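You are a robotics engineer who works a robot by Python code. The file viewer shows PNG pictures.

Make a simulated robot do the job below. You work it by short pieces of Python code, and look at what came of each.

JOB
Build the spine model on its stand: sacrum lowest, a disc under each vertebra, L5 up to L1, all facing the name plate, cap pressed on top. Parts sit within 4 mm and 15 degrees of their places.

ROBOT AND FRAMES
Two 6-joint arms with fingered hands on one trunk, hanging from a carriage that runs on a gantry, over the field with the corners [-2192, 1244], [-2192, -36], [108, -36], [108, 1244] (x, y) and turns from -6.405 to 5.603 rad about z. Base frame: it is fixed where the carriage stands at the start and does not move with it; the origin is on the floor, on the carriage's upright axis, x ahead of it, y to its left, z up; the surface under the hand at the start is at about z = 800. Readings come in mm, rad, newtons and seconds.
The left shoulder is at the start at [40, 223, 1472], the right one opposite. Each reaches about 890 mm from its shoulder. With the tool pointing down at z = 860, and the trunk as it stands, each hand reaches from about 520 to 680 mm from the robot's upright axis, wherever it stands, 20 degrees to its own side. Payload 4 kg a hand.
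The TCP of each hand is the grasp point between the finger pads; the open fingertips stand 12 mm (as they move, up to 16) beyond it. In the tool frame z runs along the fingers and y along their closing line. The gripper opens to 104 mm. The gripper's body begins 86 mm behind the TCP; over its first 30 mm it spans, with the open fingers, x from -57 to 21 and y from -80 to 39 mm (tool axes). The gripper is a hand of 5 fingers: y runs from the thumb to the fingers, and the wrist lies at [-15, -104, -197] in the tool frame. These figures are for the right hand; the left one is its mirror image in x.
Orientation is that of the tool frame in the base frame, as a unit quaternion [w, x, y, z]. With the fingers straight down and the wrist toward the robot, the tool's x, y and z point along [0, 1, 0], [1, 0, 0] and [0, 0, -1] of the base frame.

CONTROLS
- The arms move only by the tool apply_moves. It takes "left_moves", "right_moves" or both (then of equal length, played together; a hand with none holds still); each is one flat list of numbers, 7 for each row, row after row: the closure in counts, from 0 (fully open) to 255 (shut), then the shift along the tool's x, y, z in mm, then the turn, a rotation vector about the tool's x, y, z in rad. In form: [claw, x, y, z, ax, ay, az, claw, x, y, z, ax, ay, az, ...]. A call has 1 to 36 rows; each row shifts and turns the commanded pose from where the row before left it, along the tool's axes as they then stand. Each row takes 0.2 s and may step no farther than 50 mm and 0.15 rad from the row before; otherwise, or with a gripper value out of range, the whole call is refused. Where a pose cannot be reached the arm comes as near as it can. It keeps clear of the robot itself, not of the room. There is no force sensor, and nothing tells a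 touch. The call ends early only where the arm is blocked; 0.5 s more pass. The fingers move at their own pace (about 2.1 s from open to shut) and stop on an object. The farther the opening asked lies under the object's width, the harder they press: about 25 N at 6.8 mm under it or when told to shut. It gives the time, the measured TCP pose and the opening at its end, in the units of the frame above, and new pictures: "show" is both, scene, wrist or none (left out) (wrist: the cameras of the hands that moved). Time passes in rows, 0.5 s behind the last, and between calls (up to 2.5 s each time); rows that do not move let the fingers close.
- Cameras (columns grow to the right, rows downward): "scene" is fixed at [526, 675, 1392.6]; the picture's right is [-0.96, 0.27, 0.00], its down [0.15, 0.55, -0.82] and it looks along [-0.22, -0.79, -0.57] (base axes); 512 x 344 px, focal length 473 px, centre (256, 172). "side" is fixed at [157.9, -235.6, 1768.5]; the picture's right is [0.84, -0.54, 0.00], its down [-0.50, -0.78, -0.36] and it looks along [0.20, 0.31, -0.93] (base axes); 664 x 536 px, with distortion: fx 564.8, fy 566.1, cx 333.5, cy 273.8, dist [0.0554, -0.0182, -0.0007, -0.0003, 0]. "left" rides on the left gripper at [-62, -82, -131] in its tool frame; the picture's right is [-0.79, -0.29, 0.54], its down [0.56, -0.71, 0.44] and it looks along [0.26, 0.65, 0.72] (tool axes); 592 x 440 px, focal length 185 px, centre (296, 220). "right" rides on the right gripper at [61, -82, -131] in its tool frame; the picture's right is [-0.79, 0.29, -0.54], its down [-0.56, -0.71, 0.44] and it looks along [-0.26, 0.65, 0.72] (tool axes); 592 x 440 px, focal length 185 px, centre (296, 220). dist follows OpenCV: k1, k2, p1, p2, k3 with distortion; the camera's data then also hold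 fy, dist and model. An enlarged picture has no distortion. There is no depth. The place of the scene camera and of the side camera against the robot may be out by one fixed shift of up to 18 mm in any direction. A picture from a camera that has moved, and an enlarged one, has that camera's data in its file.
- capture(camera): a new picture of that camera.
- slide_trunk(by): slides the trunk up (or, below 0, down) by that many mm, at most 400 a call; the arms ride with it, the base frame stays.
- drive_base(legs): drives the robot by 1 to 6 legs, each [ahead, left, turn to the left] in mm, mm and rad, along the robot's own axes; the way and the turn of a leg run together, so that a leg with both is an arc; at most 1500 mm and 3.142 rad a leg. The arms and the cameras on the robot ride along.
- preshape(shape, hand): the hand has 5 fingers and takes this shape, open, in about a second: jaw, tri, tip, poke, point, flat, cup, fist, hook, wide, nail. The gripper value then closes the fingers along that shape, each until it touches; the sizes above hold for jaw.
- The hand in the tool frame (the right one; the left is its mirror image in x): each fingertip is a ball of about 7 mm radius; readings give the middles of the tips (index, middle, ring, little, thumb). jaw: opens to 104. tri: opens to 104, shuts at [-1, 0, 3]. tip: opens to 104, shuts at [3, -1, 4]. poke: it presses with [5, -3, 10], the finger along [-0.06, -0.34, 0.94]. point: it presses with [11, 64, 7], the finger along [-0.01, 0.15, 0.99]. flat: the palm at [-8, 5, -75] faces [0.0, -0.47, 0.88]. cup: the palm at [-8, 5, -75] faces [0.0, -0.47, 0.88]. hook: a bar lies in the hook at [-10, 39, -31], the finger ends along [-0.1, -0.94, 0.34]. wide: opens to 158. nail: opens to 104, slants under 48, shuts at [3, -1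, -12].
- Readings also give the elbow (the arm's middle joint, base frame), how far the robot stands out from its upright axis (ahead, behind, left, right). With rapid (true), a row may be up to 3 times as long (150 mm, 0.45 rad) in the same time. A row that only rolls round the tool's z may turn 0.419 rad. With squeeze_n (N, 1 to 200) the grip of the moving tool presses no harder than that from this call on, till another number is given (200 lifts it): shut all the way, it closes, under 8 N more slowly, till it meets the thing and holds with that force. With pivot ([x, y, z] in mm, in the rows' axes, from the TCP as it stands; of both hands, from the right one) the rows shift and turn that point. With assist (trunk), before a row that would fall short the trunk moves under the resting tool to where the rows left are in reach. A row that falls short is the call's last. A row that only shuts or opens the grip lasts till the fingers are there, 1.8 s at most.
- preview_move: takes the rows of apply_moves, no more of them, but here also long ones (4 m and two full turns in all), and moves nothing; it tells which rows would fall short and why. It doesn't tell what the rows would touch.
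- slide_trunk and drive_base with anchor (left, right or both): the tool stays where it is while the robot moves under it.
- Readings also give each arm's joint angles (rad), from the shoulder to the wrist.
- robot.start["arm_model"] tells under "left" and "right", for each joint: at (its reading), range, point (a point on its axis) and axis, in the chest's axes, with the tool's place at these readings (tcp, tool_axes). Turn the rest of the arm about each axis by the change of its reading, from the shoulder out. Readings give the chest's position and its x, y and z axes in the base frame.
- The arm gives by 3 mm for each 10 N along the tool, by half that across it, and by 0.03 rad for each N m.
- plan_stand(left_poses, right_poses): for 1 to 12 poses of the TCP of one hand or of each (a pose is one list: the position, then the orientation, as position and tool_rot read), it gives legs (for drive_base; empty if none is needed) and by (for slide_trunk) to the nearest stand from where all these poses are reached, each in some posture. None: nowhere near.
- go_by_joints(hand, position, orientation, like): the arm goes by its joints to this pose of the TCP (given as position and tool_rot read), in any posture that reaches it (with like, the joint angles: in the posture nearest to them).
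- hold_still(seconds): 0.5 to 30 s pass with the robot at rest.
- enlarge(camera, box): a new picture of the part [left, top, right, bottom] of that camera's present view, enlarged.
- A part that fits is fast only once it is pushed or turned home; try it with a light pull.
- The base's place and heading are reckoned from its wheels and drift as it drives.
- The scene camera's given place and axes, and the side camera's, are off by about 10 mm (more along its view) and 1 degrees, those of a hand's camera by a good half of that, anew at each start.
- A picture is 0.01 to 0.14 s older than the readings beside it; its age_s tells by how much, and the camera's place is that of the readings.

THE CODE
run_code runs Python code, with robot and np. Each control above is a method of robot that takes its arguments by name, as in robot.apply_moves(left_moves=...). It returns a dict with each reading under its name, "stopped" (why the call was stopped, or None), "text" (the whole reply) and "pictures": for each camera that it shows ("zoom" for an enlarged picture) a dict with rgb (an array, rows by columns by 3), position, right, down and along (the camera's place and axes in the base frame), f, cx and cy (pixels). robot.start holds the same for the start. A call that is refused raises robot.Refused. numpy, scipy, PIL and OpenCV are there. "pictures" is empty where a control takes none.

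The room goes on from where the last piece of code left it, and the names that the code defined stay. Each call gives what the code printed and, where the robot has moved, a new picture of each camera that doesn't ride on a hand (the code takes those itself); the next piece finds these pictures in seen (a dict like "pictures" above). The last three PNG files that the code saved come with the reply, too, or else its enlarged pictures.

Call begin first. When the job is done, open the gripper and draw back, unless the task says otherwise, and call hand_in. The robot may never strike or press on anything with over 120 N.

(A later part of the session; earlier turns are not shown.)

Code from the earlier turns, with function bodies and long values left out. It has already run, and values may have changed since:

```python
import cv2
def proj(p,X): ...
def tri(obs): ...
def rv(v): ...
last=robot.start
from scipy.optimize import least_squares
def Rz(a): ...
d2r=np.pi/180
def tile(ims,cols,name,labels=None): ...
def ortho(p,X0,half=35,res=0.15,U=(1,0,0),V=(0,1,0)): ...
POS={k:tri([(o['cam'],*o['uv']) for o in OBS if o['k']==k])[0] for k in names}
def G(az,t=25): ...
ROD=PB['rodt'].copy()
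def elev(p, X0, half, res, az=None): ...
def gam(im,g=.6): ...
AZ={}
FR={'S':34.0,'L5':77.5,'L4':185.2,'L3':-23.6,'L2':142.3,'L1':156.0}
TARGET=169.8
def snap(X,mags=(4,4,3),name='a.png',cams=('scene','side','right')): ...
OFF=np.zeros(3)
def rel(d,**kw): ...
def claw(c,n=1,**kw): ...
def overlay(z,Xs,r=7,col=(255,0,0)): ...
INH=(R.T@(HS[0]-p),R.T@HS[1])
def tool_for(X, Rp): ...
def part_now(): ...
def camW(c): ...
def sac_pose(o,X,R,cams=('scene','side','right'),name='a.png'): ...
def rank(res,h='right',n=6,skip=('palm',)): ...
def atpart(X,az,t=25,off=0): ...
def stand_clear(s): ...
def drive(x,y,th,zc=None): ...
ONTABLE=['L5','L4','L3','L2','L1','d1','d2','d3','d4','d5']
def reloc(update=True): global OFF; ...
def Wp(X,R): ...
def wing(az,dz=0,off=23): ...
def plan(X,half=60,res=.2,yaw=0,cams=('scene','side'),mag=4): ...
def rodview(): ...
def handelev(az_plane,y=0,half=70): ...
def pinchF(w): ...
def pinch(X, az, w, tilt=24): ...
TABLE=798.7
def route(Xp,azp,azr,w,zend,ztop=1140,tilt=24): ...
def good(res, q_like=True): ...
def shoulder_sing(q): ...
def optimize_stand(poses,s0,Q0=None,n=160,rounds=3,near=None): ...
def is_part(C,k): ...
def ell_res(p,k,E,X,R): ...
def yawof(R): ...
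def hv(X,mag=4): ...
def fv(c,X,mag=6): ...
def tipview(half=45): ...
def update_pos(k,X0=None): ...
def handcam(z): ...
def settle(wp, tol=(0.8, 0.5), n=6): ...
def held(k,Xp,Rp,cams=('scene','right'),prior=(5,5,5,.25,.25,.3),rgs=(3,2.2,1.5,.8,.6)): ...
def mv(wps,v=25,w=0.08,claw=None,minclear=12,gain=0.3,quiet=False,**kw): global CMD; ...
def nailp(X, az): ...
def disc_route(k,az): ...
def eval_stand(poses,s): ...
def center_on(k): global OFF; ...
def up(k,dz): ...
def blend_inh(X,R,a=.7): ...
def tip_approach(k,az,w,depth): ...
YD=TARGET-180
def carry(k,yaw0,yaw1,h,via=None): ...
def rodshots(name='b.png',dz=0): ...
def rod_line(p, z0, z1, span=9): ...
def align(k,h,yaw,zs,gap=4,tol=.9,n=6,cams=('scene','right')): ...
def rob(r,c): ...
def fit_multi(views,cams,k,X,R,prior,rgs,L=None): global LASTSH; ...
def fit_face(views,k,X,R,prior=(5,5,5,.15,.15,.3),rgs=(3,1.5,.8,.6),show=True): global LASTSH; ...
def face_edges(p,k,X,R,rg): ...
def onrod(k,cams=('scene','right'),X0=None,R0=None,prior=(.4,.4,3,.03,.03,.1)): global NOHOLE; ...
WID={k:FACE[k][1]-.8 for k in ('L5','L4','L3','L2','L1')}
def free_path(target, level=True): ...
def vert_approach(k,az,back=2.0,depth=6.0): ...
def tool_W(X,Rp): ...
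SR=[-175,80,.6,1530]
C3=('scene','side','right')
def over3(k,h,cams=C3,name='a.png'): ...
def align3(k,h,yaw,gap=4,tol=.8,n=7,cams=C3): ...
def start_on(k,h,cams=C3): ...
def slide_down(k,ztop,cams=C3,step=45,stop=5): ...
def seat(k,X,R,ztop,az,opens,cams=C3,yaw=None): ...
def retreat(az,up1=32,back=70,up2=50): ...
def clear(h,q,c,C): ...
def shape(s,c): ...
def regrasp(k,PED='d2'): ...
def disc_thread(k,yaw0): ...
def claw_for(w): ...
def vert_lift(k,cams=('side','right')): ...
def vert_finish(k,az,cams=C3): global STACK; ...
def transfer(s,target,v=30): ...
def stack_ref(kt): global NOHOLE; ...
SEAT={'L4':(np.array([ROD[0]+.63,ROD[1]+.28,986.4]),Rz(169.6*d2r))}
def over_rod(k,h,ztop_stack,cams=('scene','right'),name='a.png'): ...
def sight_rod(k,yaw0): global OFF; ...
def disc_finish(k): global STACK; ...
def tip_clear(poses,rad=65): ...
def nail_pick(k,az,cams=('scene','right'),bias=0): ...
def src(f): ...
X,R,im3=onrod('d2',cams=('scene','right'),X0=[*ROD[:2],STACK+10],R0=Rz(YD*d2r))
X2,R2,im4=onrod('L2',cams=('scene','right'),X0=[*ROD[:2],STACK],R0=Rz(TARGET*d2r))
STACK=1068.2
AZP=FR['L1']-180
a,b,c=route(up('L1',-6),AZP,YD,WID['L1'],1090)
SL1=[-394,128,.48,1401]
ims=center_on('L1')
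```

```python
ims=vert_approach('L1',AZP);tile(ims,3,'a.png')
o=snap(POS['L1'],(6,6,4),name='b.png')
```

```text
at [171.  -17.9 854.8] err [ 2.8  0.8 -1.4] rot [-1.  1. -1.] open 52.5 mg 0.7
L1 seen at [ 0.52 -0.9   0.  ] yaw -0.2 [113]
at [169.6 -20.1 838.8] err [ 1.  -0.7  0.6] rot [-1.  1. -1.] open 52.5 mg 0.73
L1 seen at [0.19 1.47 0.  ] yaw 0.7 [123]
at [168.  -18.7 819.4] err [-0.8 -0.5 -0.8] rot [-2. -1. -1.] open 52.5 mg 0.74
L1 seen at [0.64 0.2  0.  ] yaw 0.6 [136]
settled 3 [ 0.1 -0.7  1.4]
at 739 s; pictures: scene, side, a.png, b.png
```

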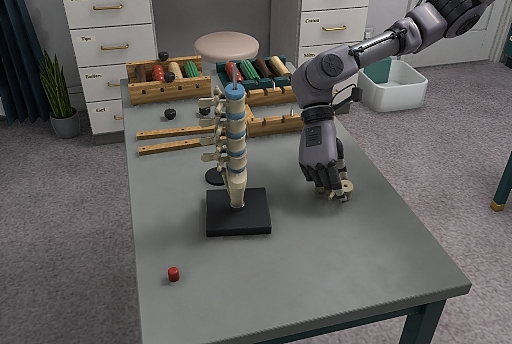

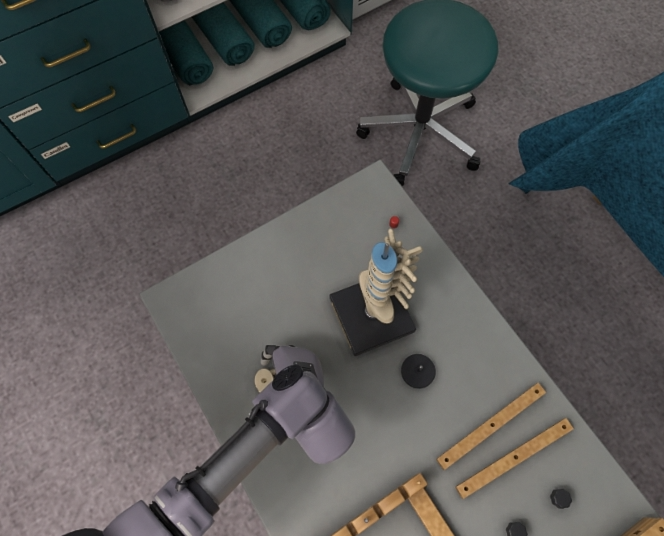

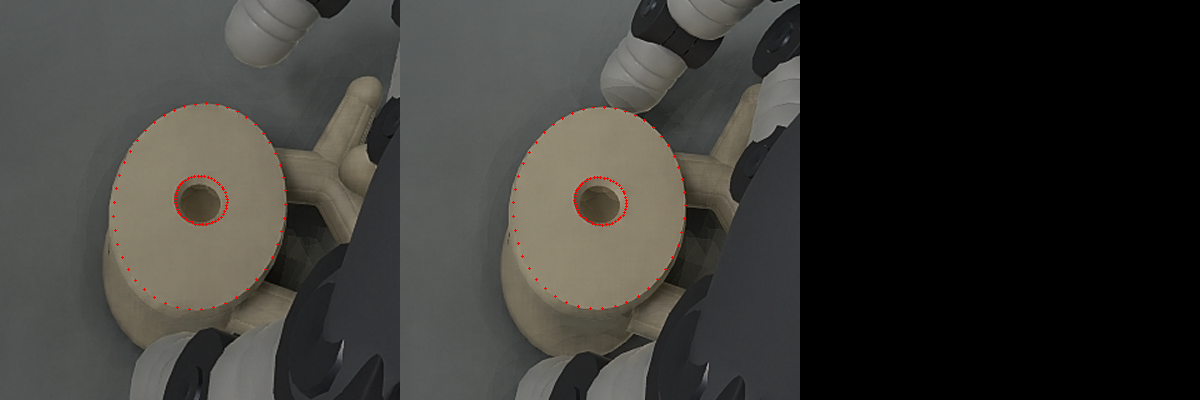

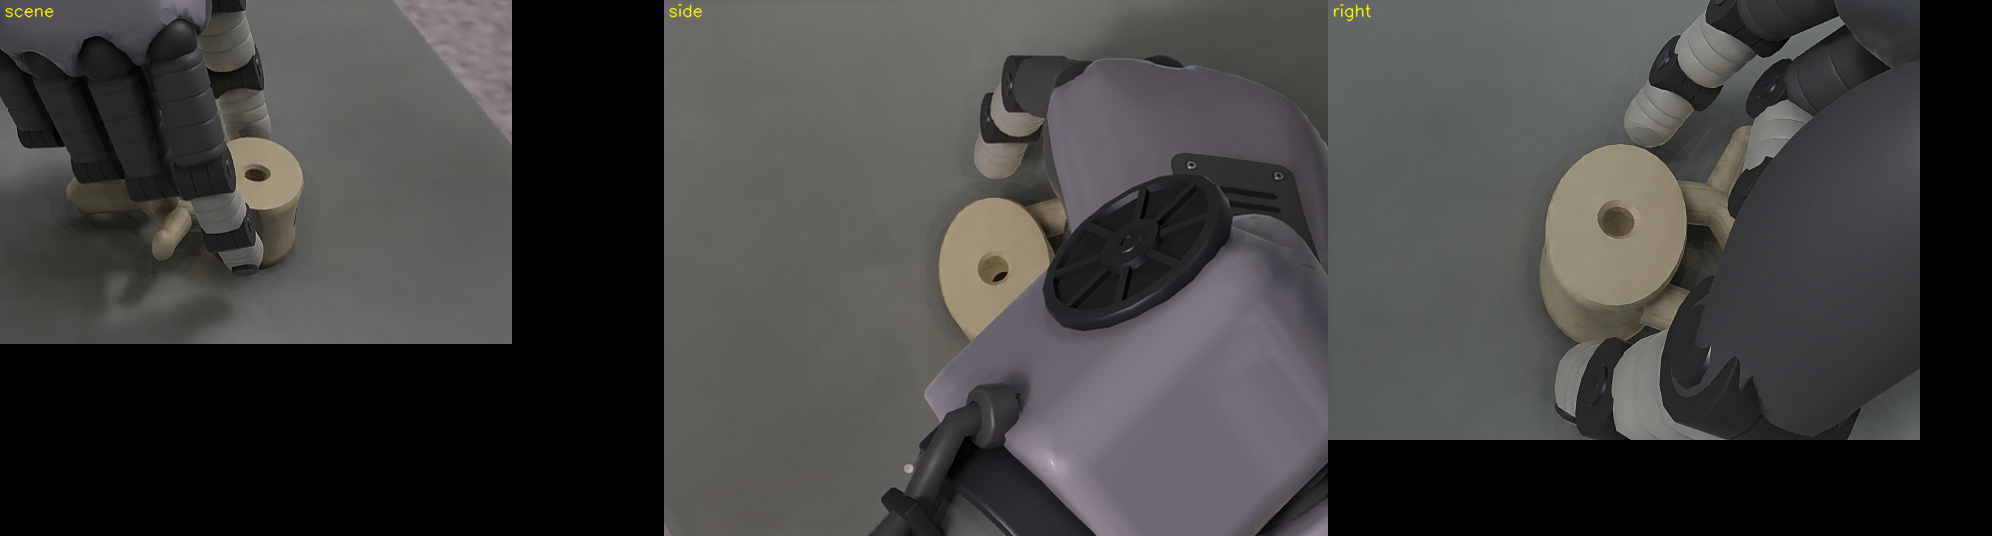

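```python
X,R=vert_lift('L1',('scene','right'));print(INH[0],last['right_opening'])
```

```text
open 35.1 [[7.8, 23.4, 4.2], [-10.3, -4.3, -54.6], [-26.7, -7.0, -62.5], [-41.3, -9.8, -67.5], [-0.9, -27.6, 2.9]]
L1 d [-0.19 -0.73  0.44] lean [-0.31 -0.47] yaw 157.4 [112, 128, array([-2. ,  0.1,  1.4])]
open 34.4 [[7.8, 23.4, 4.2], [-9.6, -1.9, -59.1], [-27.2, -4.3, -64.7], [-43.3, -7.0, -69.7], [-0.9, -27.6, 2.9]]
L1 d [-0.48 -0.11 -0.12] lean [ 0.99 -0.95] yaw 158.0 [109, 147, array([-0.1, -0.9,  1. ])]
[ 8.57 -1.85 -1.07] 34.5
at 743 s; pictures: scene, side, b.png
```

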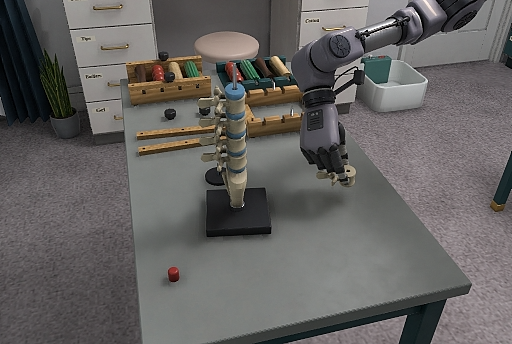

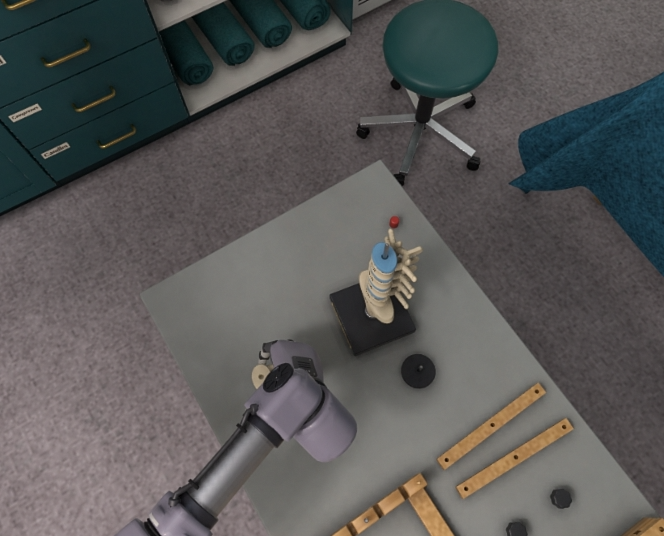

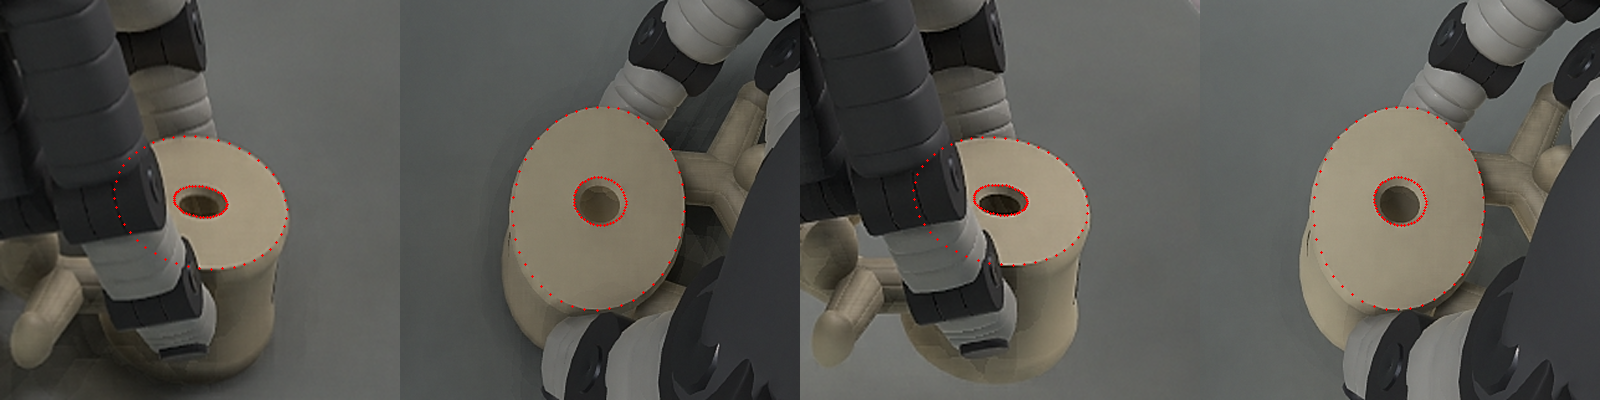

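```python
transfer(SR,tool_W(ROD+[0,0,96],Rz(TARGET*d2r)),v=22)
X,R,ims,vs=held('L1',*part_now(),cams=C3,prior=(10,10,5,.1,.1,.1),rgs=(6,4,3,2.2,1.5,.8,.6));tile(ims,3,'b.png');print(part_now()[0]-ROD,last['right_opening'])
```

```text
stand [-177.3   79.7    0.6 1528.7] clear 48 tcp [ 391.6  -12.1 1200.6]
no landmark
L1 d [1.07 2.41 0.89] lean [0.91 0.28] yaw 168.7 [50, 149, 152, array([-2. , -1.6, -0.6])]
[-4.55 -1.03 93.85] 34.6
at 751 s; pictures: scene, side, b.png
```

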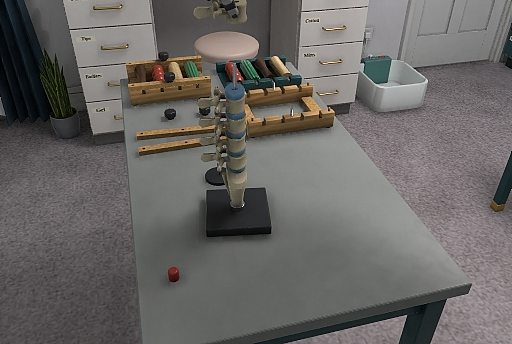

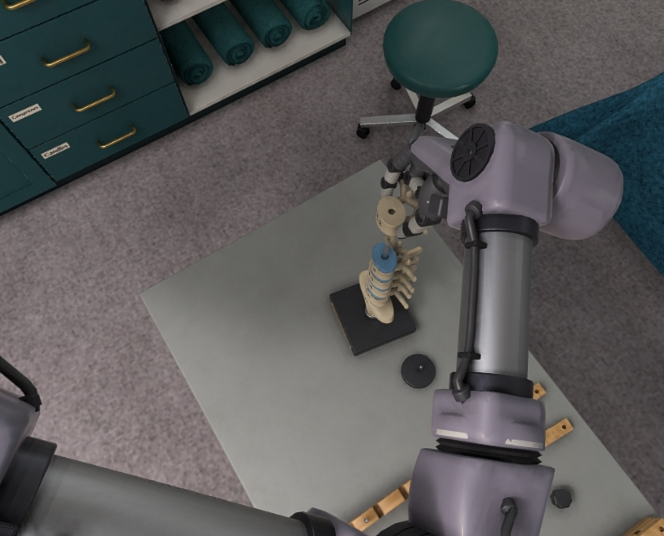

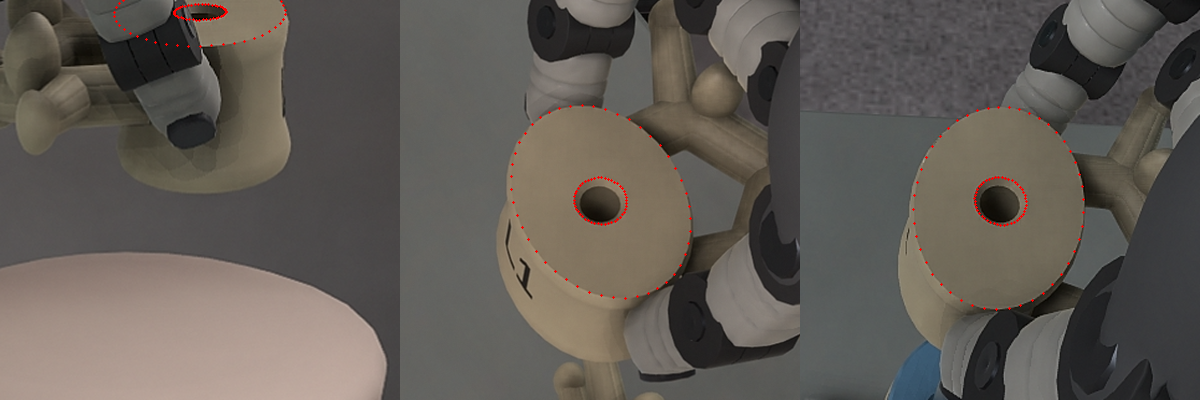

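```python
blend_inh(X,R,.7)
mv([tool_for(ROD+[0,0,41],Rz(TARGET*d2r))],v=10,minclear=0)
print(align3('L1',26,TARGET))
```

```text
at [ 394.8  -11.  1145.6] err [-0.7  1.6 -1.6] rot [0. 1. 3.] open 34.4 mg 0.64
L1 bottom-rod [-0.16  1.35 14.29] lean [-0.  -0.4] yaw 171.0 [90, 149, 138, array([-1.3, -2.5, -1.1])] vs hand [ 0.   0.7 -0.2]
L1 bottom-rod [ 0.81 -0.37  4.45] lean [0.2 0.2] yaw 169.4 [95, 149, 143, array([-2.4, -1.2,  0.3])] vs hand [ 0.9 -0.3  0.4]
L1 bottom-rod [ 0.62 -0.42  4.47] lean [0.3 0.2] yaw 169.1 [95, 151, 147, array([-2.4, -1.2,  0.5])] vs hand [ 0.8 -0.3  0.5]
True
at 754 s; pictures: scene, side, a.png
```

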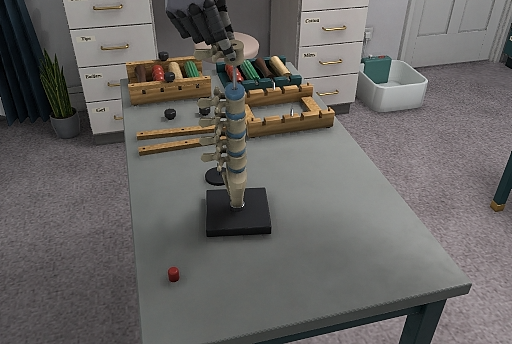

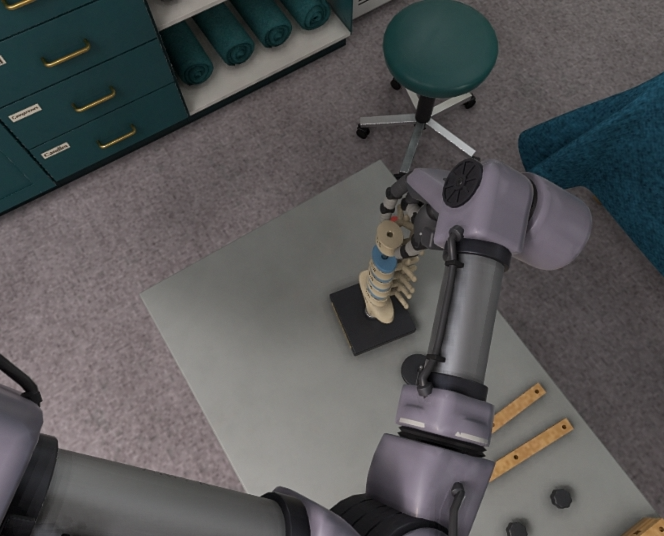

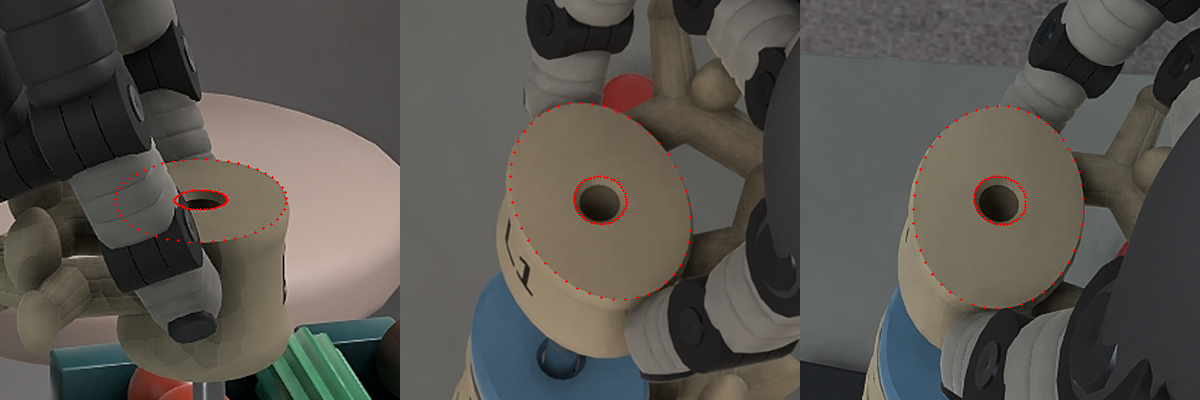

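```python
vert_finish('L1',YD);print(STACK)
```

```text
L1 bottom-rod [ 0.3  -0.22 -4.61] lean [0.4 0.2] yaw 169.1 [93, 152, 148, array([-0.6, -0.4, -0.5])] vs hand [ 0.2 -0.   0.3]
L1 bottom-rod [  0.57  -0.21 -18.56] lean [1.  0.3] yaw 168.5 [99, 150, 151, array([-1.3, -1.6, -0.5])] vs hand [ 0.8  0.  -0.7]
L1 top z 1099.0 (expected 1099.2) xy [ 0.84 -0.02] lean [0.2 0.5] yaw 168.9 [48, 94, 90, array([-2.4, -1.6, -0.9])]
at [ 397.   -12.4 1087.5] err [ 2.1  0.8 -1.5] rot [-0. -1. -3.] open 34.5 mg 0.7
L1 top z 1094.4 (expected 1094.1) xy [ 0.88 -0.06] lean [-0.   0.3] yaw 168.4 [48, 92, 96, array([-1.7, -1.5, -0.5])]
open 44.7 [[7.2, 29.0, 3.8], [-9.6, -4.2, -49.0], [-26.4, -6.7, -56.7], [-41.8, -9.1, -63.7], [0.5, -31.1, 3.3]]
open 50.8 [[7.4, 30.7, 3.6], [-10.1, -2.7, -46.7], [-26.5, -7.0, -55.0], [-42.0, -10.3, -62.1], [-0.3, -33.3, 3.2]]
at [ 467.4  -26.8 1168.3] err [ 0.7 -0.7 -2.7] rot [ 0. -1. -2.] open 51.4 mg 0.49
L1 top z 1094.3 (expected 1094.2) xy [ 0.83 -0.11] lean [0.3 0. ] yaw 168.4 [91, 86, array([0., 0., 0.])]
1094.2
at 763 s; pictures: scene, side, a.png
```

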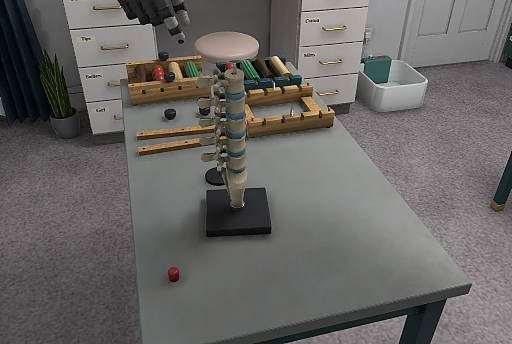

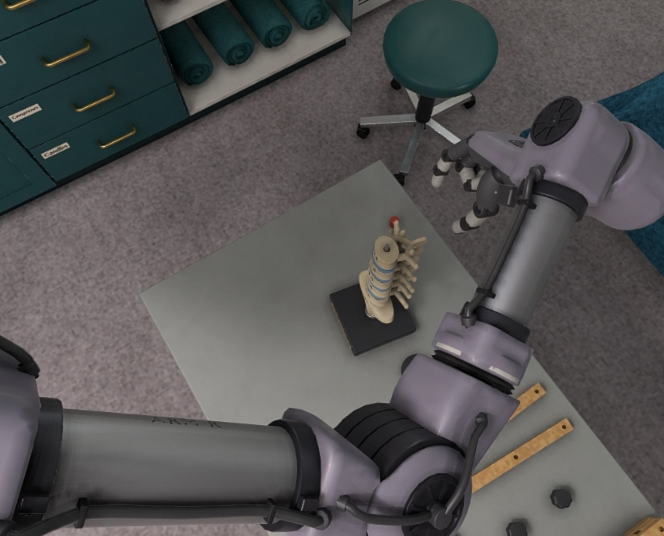

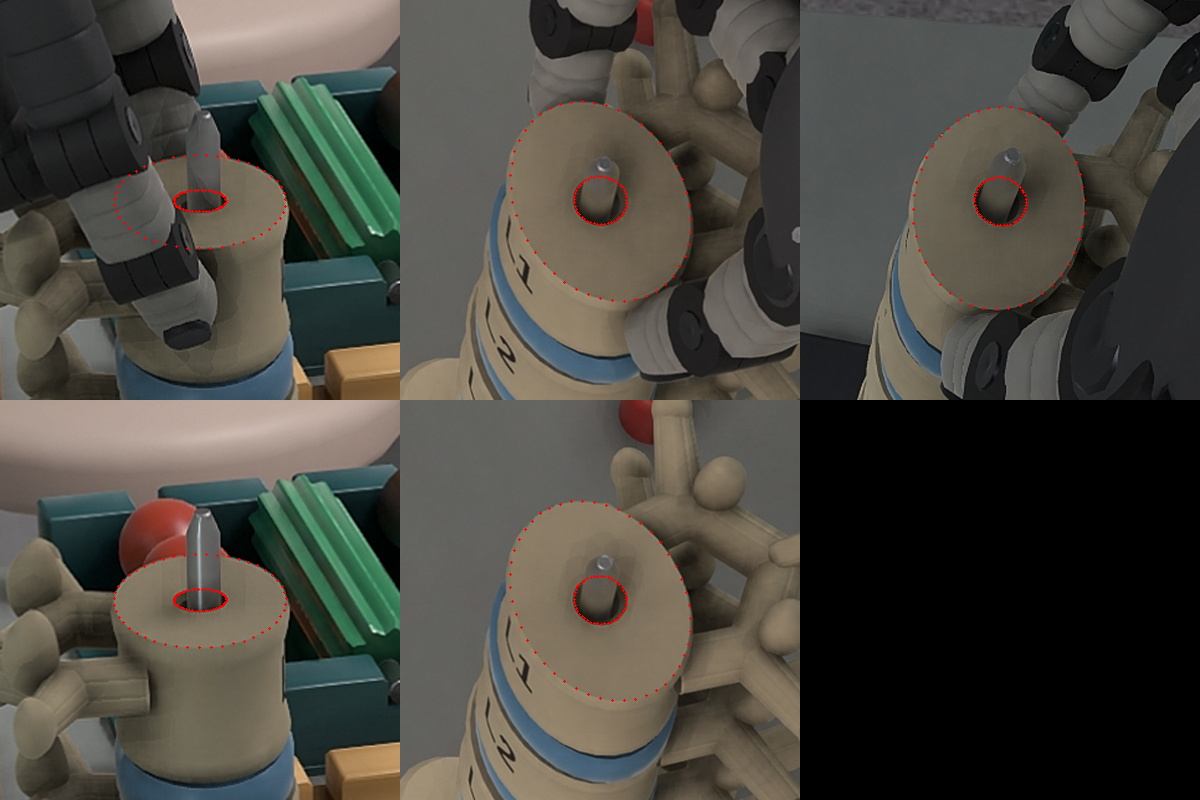

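```python
TOPV='L1';SEAT['L1']=(np.array([ROD[0]+.83,ROD[1]-.11,1094.3]),Rz(168.4*d2r))
CAP=np.array([526,117,TABLE+10.])
vs=[fv('scene',CAP),fv('side',CAP)]
try: vs.append(hv(CAP,6))
except Exception as e: print(e)
tile([overlay(z,CAP,9,(0,255,0)) for z in vs],3,'a.png')
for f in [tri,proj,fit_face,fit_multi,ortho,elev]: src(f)
```

```text
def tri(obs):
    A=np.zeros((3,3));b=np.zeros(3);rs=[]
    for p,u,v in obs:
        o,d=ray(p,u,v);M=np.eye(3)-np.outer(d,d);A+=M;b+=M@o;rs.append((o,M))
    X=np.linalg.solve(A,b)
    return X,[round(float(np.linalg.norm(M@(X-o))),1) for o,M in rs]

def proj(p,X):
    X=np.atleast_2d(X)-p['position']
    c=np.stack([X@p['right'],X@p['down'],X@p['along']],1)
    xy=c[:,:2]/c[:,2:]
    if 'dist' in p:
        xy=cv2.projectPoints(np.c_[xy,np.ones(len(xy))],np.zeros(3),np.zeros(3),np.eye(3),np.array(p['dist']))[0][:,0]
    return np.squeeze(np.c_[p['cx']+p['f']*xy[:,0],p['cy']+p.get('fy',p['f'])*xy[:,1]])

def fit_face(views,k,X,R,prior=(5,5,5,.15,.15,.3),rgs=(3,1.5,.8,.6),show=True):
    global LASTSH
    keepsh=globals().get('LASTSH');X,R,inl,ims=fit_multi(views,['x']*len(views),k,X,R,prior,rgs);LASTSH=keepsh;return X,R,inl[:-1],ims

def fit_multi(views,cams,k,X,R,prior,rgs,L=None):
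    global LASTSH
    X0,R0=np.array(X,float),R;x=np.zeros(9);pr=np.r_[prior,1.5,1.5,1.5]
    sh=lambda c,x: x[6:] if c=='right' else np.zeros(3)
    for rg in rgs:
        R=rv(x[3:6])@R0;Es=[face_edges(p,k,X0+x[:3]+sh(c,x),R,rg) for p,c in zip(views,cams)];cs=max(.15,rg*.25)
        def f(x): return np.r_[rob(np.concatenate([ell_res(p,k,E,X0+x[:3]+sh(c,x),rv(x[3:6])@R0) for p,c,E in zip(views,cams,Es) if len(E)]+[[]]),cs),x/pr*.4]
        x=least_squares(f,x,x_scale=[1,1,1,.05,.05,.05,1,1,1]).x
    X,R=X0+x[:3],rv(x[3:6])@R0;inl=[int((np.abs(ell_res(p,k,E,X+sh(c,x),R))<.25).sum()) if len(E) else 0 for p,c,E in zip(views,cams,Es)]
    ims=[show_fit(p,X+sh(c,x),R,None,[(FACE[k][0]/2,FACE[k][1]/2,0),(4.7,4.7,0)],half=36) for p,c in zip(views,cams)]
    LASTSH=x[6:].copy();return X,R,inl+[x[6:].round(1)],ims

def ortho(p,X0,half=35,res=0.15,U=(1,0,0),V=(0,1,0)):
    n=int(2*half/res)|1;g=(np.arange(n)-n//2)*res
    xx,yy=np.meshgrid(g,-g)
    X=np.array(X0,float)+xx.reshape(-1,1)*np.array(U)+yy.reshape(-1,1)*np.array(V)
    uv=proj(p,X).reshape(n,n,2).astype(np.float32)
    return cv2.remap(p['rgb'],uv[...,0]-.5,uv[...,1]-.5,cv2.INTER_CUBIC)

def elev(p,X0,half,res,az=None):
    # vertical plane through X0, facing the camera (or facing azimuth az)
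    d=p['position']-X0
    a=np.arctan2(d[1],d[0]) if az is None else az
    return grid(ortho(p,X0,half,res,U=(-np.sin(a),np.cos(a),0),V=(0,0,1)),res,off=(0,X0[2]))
at 763 s; pictures: a.png
```

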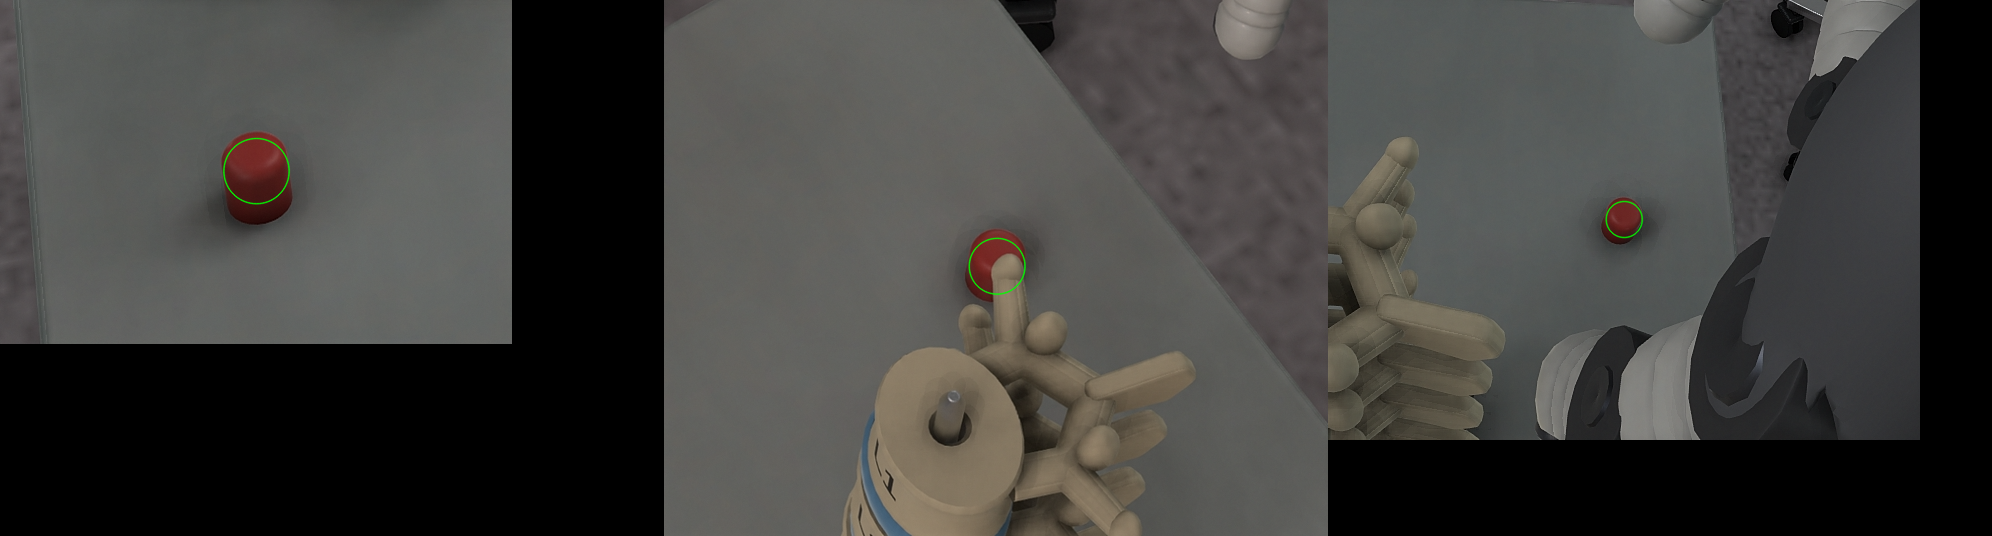

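```python
from scipy.spatial import ConvexHull
def red_pts(z,X,rad=24):
    im=z['rgb'].astype(np.float32);S=3
    u,v=proj(z,X);sc=z['f']/((X-z['position'])@z['along']);r=int(rad*sc)
    x0,y0=max(0,int(u-r)),max(0,int(v-r));c=im[y0:int(v+r),x0:int(u+r)]
    red=(c[...,0]-(c[...,1]+c[...,2])/2)/(c[...,0]+c[...,1]+c[...,2]+25)
    red=cv2.resize(cv2.GaussianBlur(red,(0,0),.6),None,fx=S,fy=S,interpolation=cv2.INTER_CUBIC)
    m=(red>.15).astype(np.uint8);n,lab,st,cen=cv2.connectedComponentsWithStats(m)
    if n<2: return np.zeros((0,2))
    big=[i for i in range(1,n) if st[i,4]>(2.5*sc*S)**2]
    m=np.isin(lab,big).astype(np.uint8);cs=cv2.findContours(m,cv2.RETR_EXTERNAL,cv2.CHAIN_APPROX_NONE)[0]
    if not cs: return np.zeros((0,2))
    P=np.concatenate([k[:,0] for k in cs]).astype(float);P=P[::max(1,len(P)//160)]
    return (P+.5)/S+[x0,y0]
def cap_hull(z,X,R,prm):
    # X: middle of the cap's bottom face
    r,h,ro,rb=prm;a=np.linspace(0,2*np.pi,72,endpoint=False);t=np.linspace(0,np.pi/2,7)
    prof=[(r-rb,0),(r,rb)]+[(r-ro+ro*np.cos(k),h-ro+ro*np.sin(k)) for k in t]
    P=np.concatenate([np.c_[q*np.cos(a),q*np.sin(a),np.full(len(a),w)] for q,w in prof])
    uv=proj(z,X+P@R.T);H=ConvexHull(uv);return uv[H.vertices],H.equations
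def cap_res(z,E,X,R,prm):
    V,eq=cap_hull(z,X,R,prm);sc=z['f']/((X-z['position'])@z['along'])
    return (E@eq[:,:2].T+eq[:,2]).max(1)/sc
def cap_show(z,X,R,prm,E=None,half=26):
    u,v=proj(z,X+R[:,2]*9);sc=z['f']/((X-z['position'])@z['along']);k=200/(half*sc)
    M=np.array([[k,0,200-k*(u-.5)-.5],[0,k,200-k*(v-.5)-.5]]);im=gam(cv2.warpAffine(z['rgb'],M,(400,400),flags=cv2.INTER_CUBIC),.8).copy()
    V,_=cap_hull(z,X,R,prm);V=(V-[u,v])*k+199.5
    cv2.polylines(im,[np.round(V*8).astype(np.int32)],True,(0,255,0),1,cv2.LINE_AA,3)
    return im
vs=[fv('scene',CAP),fv('side',CAP),hv(CAP,6)];Es=[red_pts(z,CAP) for z in vs]
x=np.r_[CAP[:2],TABLE,9.3,18,3,0,0]
for cs in (1.5,.6,.25):
    f=lambda x: np.r_[rob(np.concatenate([cap_res(z,E,x[:3]+(np.r_[x[6:8],0] if i==2 else 0),np.eye(3),(*x[3:6],.4)) for i,(z,E) in enumerate(zip(vs,Es))]),cs),x[6:8]*.05]
    x=least_squares(f,x).x
print(x)
tile([cap_show(z,x[:3]+(np.r_[x[6:8],0] if i==2 else 0),np.eye(3),(*x[3:6],.4)) for i,z in enumerate(vs)],3,'a.png')
```

```text
[526.21 118.17 797.93   8.73  20.47   3.7   -1.36  -1.15]
at 763 s; pictures: a.png
```

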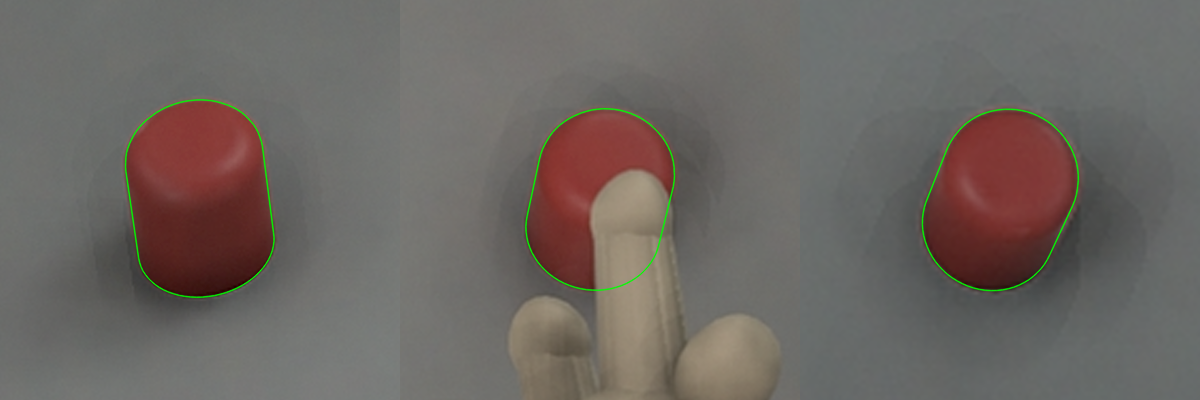

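```python
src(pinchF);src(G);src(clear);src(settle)
CAP=x[:3].copy();CP=(*x[3:6],.4);print(pinchF(17.5))
Xg=np.r_[CAP[:2],TABLE+12.5]
for azp,s0 in ((-100,[-50,620,0,1400]),(-70,[-50,500,0,1400]),(-40,[-50,400,.2,1400])):
    a=[pinch([*Xg[:2],z],azp,17.5,0) for z in (Xg[2],900,1000)]
    print(azp);best=optimize_stand(a,s0)
c=[pinch([*ROD[:2],z],-100.2,17.5,0) for z in (1190,1150,1100)]
print(eval_stand(c,[-173,594,-.11,1451]))
```

```text
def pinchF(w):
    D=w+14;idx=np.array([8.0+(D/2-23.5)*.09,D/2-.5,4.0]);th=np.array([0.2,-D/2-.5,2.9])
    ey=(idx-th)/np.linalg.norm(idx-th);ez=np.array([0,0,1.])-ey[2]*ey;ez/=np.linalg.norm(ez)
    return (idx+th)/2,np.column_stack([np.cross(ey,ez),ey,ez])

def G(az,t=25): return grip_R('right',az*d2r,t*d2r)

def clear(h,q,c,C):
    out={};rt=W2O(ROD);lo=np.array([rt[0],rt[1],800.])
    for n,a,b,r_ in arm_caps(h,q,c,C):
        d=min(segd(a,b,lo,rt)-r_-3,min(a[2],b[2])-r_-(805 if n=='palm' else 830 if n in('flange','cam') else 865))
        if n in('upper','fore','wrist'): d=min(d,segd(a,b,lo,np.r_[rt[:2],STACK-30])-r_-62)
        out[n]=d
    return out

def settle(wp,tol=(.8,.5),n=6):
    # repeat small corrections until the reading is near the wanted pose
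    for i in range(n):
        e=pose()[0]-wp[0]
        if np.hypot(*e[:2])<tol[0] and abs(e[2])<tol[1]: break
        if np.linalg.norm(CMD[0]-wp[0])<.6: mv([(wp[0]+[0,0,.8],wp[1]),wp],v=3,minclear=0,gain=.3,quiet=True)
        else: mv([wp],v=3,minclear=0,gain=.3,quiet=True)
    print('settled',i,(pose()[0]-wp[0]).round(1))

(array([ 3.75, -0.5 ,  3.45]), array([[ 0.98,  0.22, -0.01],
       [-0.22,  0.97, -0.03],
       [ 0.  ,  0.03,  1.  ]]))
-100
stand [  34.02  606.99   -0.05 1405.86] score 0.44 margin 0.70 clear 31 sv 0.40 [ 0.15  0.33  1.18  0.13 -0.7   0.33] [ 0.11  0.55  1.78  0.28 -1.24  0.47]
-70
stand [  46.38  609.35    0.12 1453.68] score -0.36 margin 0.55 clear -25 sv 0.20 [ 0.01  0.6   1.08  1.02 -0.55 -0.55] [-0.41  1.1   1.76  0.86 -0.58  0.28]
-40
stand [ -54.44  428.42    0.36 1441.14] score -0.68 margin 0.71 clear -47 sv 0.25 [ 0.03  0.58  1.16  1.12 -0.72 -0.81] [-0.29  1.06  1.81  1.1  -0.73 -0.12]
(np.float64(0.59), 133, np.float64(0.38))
at 763 s; pictures: none, as the robot has not moved
```

```python
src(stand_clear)
for azp,s0 in ((-115,[0,620,-.15,1400]),(-130,[0,620,-.3,1400]),(-145,[30,620,-.4,1400])):
    a=[pinch([*Xg[:2],z],azp,17.5,0) for z in (Xg[2],900,1000)]
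    print(azp);best=optimize_stand(a,s0)
    if best: print(eval_stand(c,best[1]),stand_clear(best[1]))
```

```text
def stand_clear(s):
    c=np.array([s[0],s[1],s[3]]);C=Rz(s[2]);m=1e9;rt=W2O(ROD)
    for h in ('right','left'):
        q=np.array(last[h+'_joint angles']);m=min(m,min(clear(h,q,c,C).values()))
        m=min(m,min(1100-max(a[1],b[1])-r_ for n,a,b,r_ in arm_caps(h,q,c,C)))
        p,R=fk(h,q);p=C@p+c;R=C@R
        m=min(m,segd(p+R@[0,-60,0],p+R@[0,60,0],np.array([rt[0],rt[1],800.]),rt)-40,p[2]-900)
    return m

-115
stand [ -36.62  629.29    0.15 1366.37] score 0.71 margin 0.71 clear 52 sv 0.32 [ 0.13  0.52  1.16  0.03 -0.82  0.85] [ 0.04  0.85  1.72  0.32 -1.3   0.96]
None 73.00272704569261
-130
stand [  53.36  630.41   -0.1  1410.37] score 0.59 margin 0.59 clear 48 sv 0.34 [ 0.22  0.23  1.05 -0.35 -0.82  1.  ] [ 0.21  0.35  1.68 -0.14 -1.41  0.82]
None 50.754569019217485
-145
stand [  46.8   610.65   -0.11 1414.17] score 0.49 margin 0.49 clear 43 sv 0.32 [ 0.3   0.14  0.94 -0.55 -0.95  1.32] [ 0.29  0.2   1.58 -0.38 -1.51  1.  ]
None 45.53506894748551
at 763 s; pictures: none, as the robot has not moved
```

```python
for azp,azr in ((-115,-100),(-115,-115),(-125,-110)):
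    a,b,c=route(Xg,azp,azr,17.5,1100,1160,0)
    print(azp,azr);best=optimize_stand(a+b+c,[-80,620,0,1440])
    if best: print(stand_clear(best[1]))
```

```text
-115 -100
stand [   7.    557.33   -0.21 1433.24] score 0.24 margin 0.24 clear 54 sv 0.12 [ 0.42  0.02  0.74 -0.46 -0.58  0.76] [-0.02  0.91  1.98  0.62 -1.21  0.55]
-14.16729951638456
-115 -115
stand [ -24.24  630.89   -0.2  1374.68] score 0.24 margin 0.24 clear 60 sv 0.23 [ 0.56  0.14  0.72 -0.23 -0.67  0.56] [ 0.29  0.86  1.78  0.54 -1.42  0.58]
11.74606875998144
-125 -110
stand [-112.58  528.45    0.01 1366.37] score 0.15 margin 0.15 clear 47 sv 0.12 [ 0.6   0.12  0.64 -0.51 -0.81  1.08] [ 0.1   1.04  1.94  0.58 -1.41  0.89]
-21.43464423108387
at 763 s; pictures: none, as the robot has not moved
```

```python
SC=[-37,629,.15,1366];AZC=-115
transfer(SC,pinch([*Xg[:2],1010],AZC,17.5,0))
claw(170)
def cap_fit(X0,R0,cams,prior=(6,6,6,.1,.1),css=(2,1,.5,.25),vs=None,shift=1.5):
    c0=X0+R0[:,2]*10
    vs=vs or [hv(c0,5) if c=='right' else fv(c,c0) for c in cams];Es=[red_pts(z,c0,30) for z in vs]
    x=np.zeros(8);pr=np.r_[prior,shift,shift,shift]
    sh=lambda c,x: x[5:] if c=='right' else np.zeros(3)
    Rr=lambda x: rv(np.r_[x[3:5],0])@R0
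    Xx=lambda x: c0+x[:3]-Rr(x)[:,2]*10
    for cs in css:
        f=lambda x: np.r_[rob(np.concatenate([cap_res(z,E,Xx(x)+sh(c,x),Rr(x),CP) for z,E,c in zip(vs,Es,cams) if len(E)]),cs),x/pr*.4]
        x=least_squares(f,x,x_scale=[1,1,1,.05,.05,1,1,1]).x
    X,R=Xx(x),Rr(x);inl=[int((np.abs(cap_res(z,E,X+sh(c,x),R,CP))<.3).sum()) if len(E) else 0 for z,E,c in zip(vs,Es,cams)]
    print('cap bottom',X,'d',X-X0,'lean',(R[:2,2]/d2r).round(1),inl,'hand shift',x[5:].round(1))
    return X,R,[cap_show(z,X+sh(c,x),R,CP) for z,c in zip(vs,cams)],x[5:]
def cap_center():
    global OFF
    X,R,ims,_=cap_fit(CAP,np.eye(3),('right',),prior=(8,8,.01,.001,.001),shift=.001)
    OFF[:2]+=.8*(X-CAP)[:2];return ims
ims=cap_center()
mv([Wp(*pinch([*Xg[:2],880],AZC,17.5,0))],v=20);ims+=cap_center()
tile(ims,3,'a.png');o=snap(CAP+[0,0,30],(4,4,3),name='b.png')
```

```text
stand [ -44.6   636.1     0.16 1365.3 ] clear 40 tcp [ 521.6  127.  1013.3]
no landmark
open 34.1 [[8.6, 22.9, 3.8], [-10.1, -2.7, -46.7], [-26.5, -7.0, -55.0], [-42.0, -10.3, -62.1], [0.3, -26.2, 3.3]]
cap bottom [523.92 117.35 797.93] d [-2.3  -0.83  0.  ] lean [0. 0.] [179] hand shift [-0. -0.  0.]
at [522.2 114.1 882.8] err [-1.1 -1.7 -0.6] rot [-1. -1.  5.] open 33.5 mg 0.73
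cap bottom [526.06 118.53 797.93] d [-0.15  0.35  0.  ] lean [ 0. -0.] [196] hand shift [-0.  0.  0.]
at 777 s; pictures: scene, side, a.png, b.png
```

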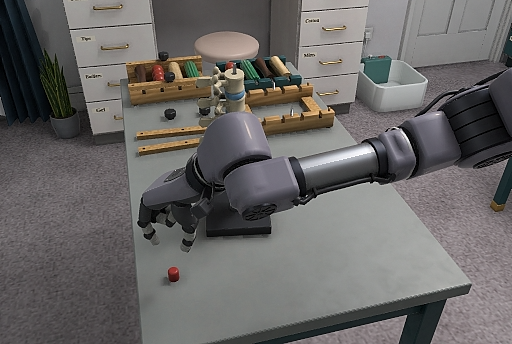

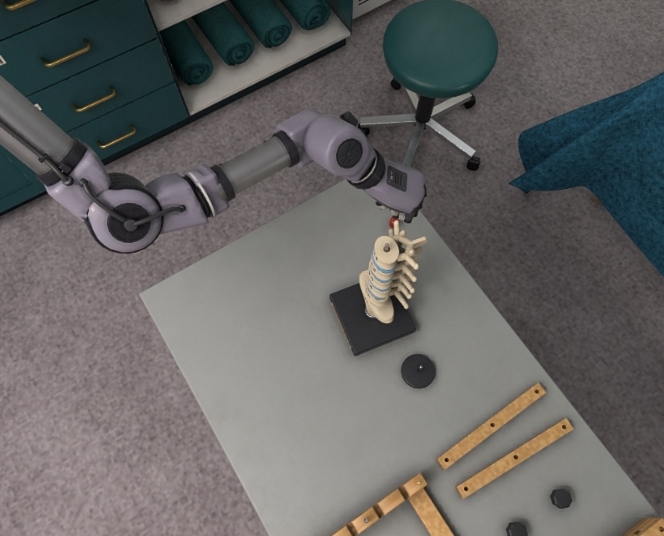

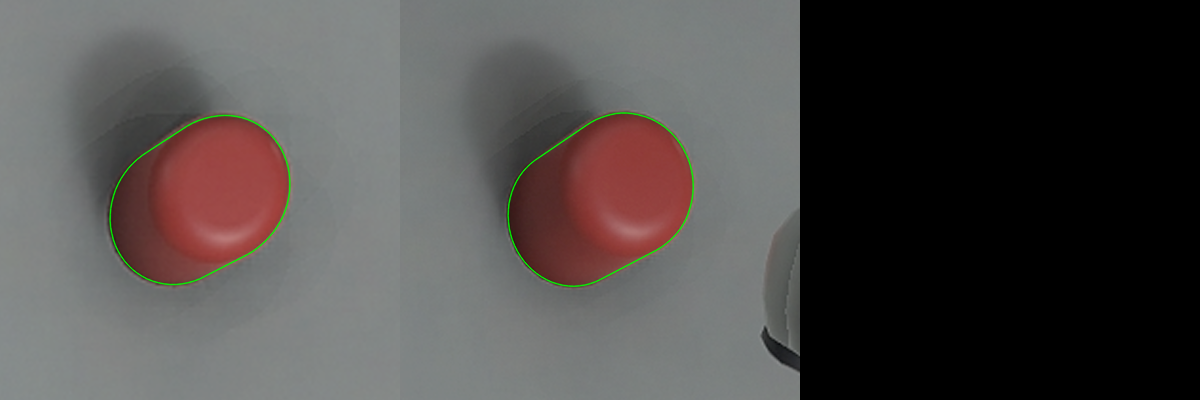

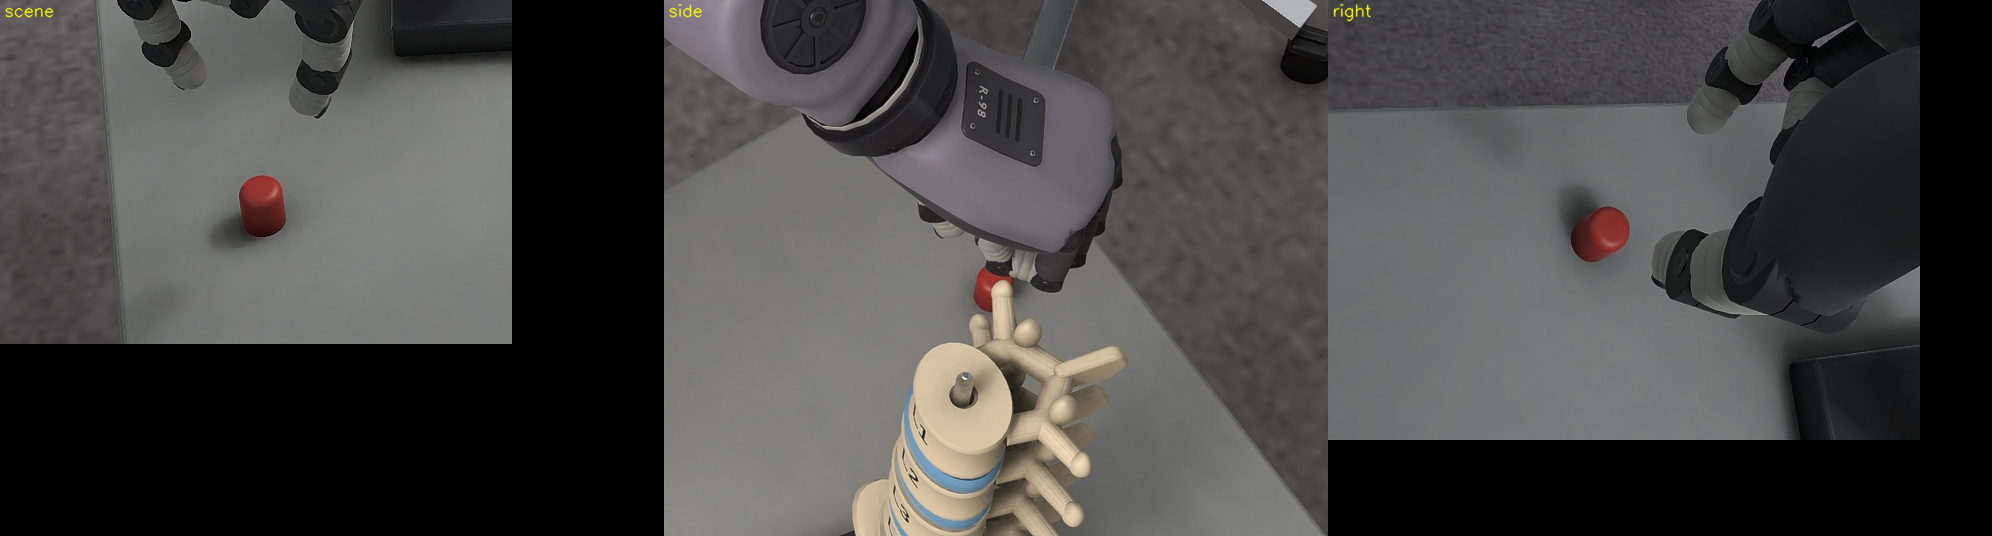

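```python
T=[]
for c_ in (200,212):
    claw(c_,2);T.append(np.array(last['right_fingertips'])[[0,4]])
claw(178,2);print([t.mean(0) for t in T],[np.linalg.norm(t[0]-t[1]) for t in T])
P=lambda z:Wp(*pinch([*CAP[:2],z],AZC,17.5,0))
mv([P(840)],v=12,minclear=0);ims=cap_center()
o=snap(CAP+[0,0,20],(6,6,5),name='b.png');tile(ims,3,'a.png')
```

```text
open 19.7 [[7.3, 15.8, 3.7], [-10.8, -3.3, -47.0], [-26.5, -7.0, -55.0], [-42.0, -10.3, -62.1], [0.8, -17.0, 3.0]]
open 17.5 [[6.6, 14.8, 4.0], [-10.8, -3.3, -47.0], [-26.5, -7.0, -55.0], [-42.0, -10.3, -62.1], [0.8, -17.0, 3.0]]
open 29.4 [[7.0, 22.3, 3.9], [-10.8, -3.3, -47.0], [-26.5, -7.0, -55.0], [-42.0, -10.3, -62.1], [-0.3, -23.7, 3.3]]
[array([ 4.05, -0.6 ,  3.35]), array([ 3.7, -1.1,  3.5])] [np.float64(33.44517902478621), np.float64(32.34006802713934)]
at [522.3 116.4 843.6] err [-0.9  0.3  0.2] rot [-1.  3. -4.] open 29.4 mg 0.98
cap bottom [527.82 117.04 797.93] d [ 1.6  -1.13  0.  ] lean [ 0. -0.] [180] hand shift [ 0. -0.  0.]
at 781 s; pictures: scene, side, b.png, a.png
```

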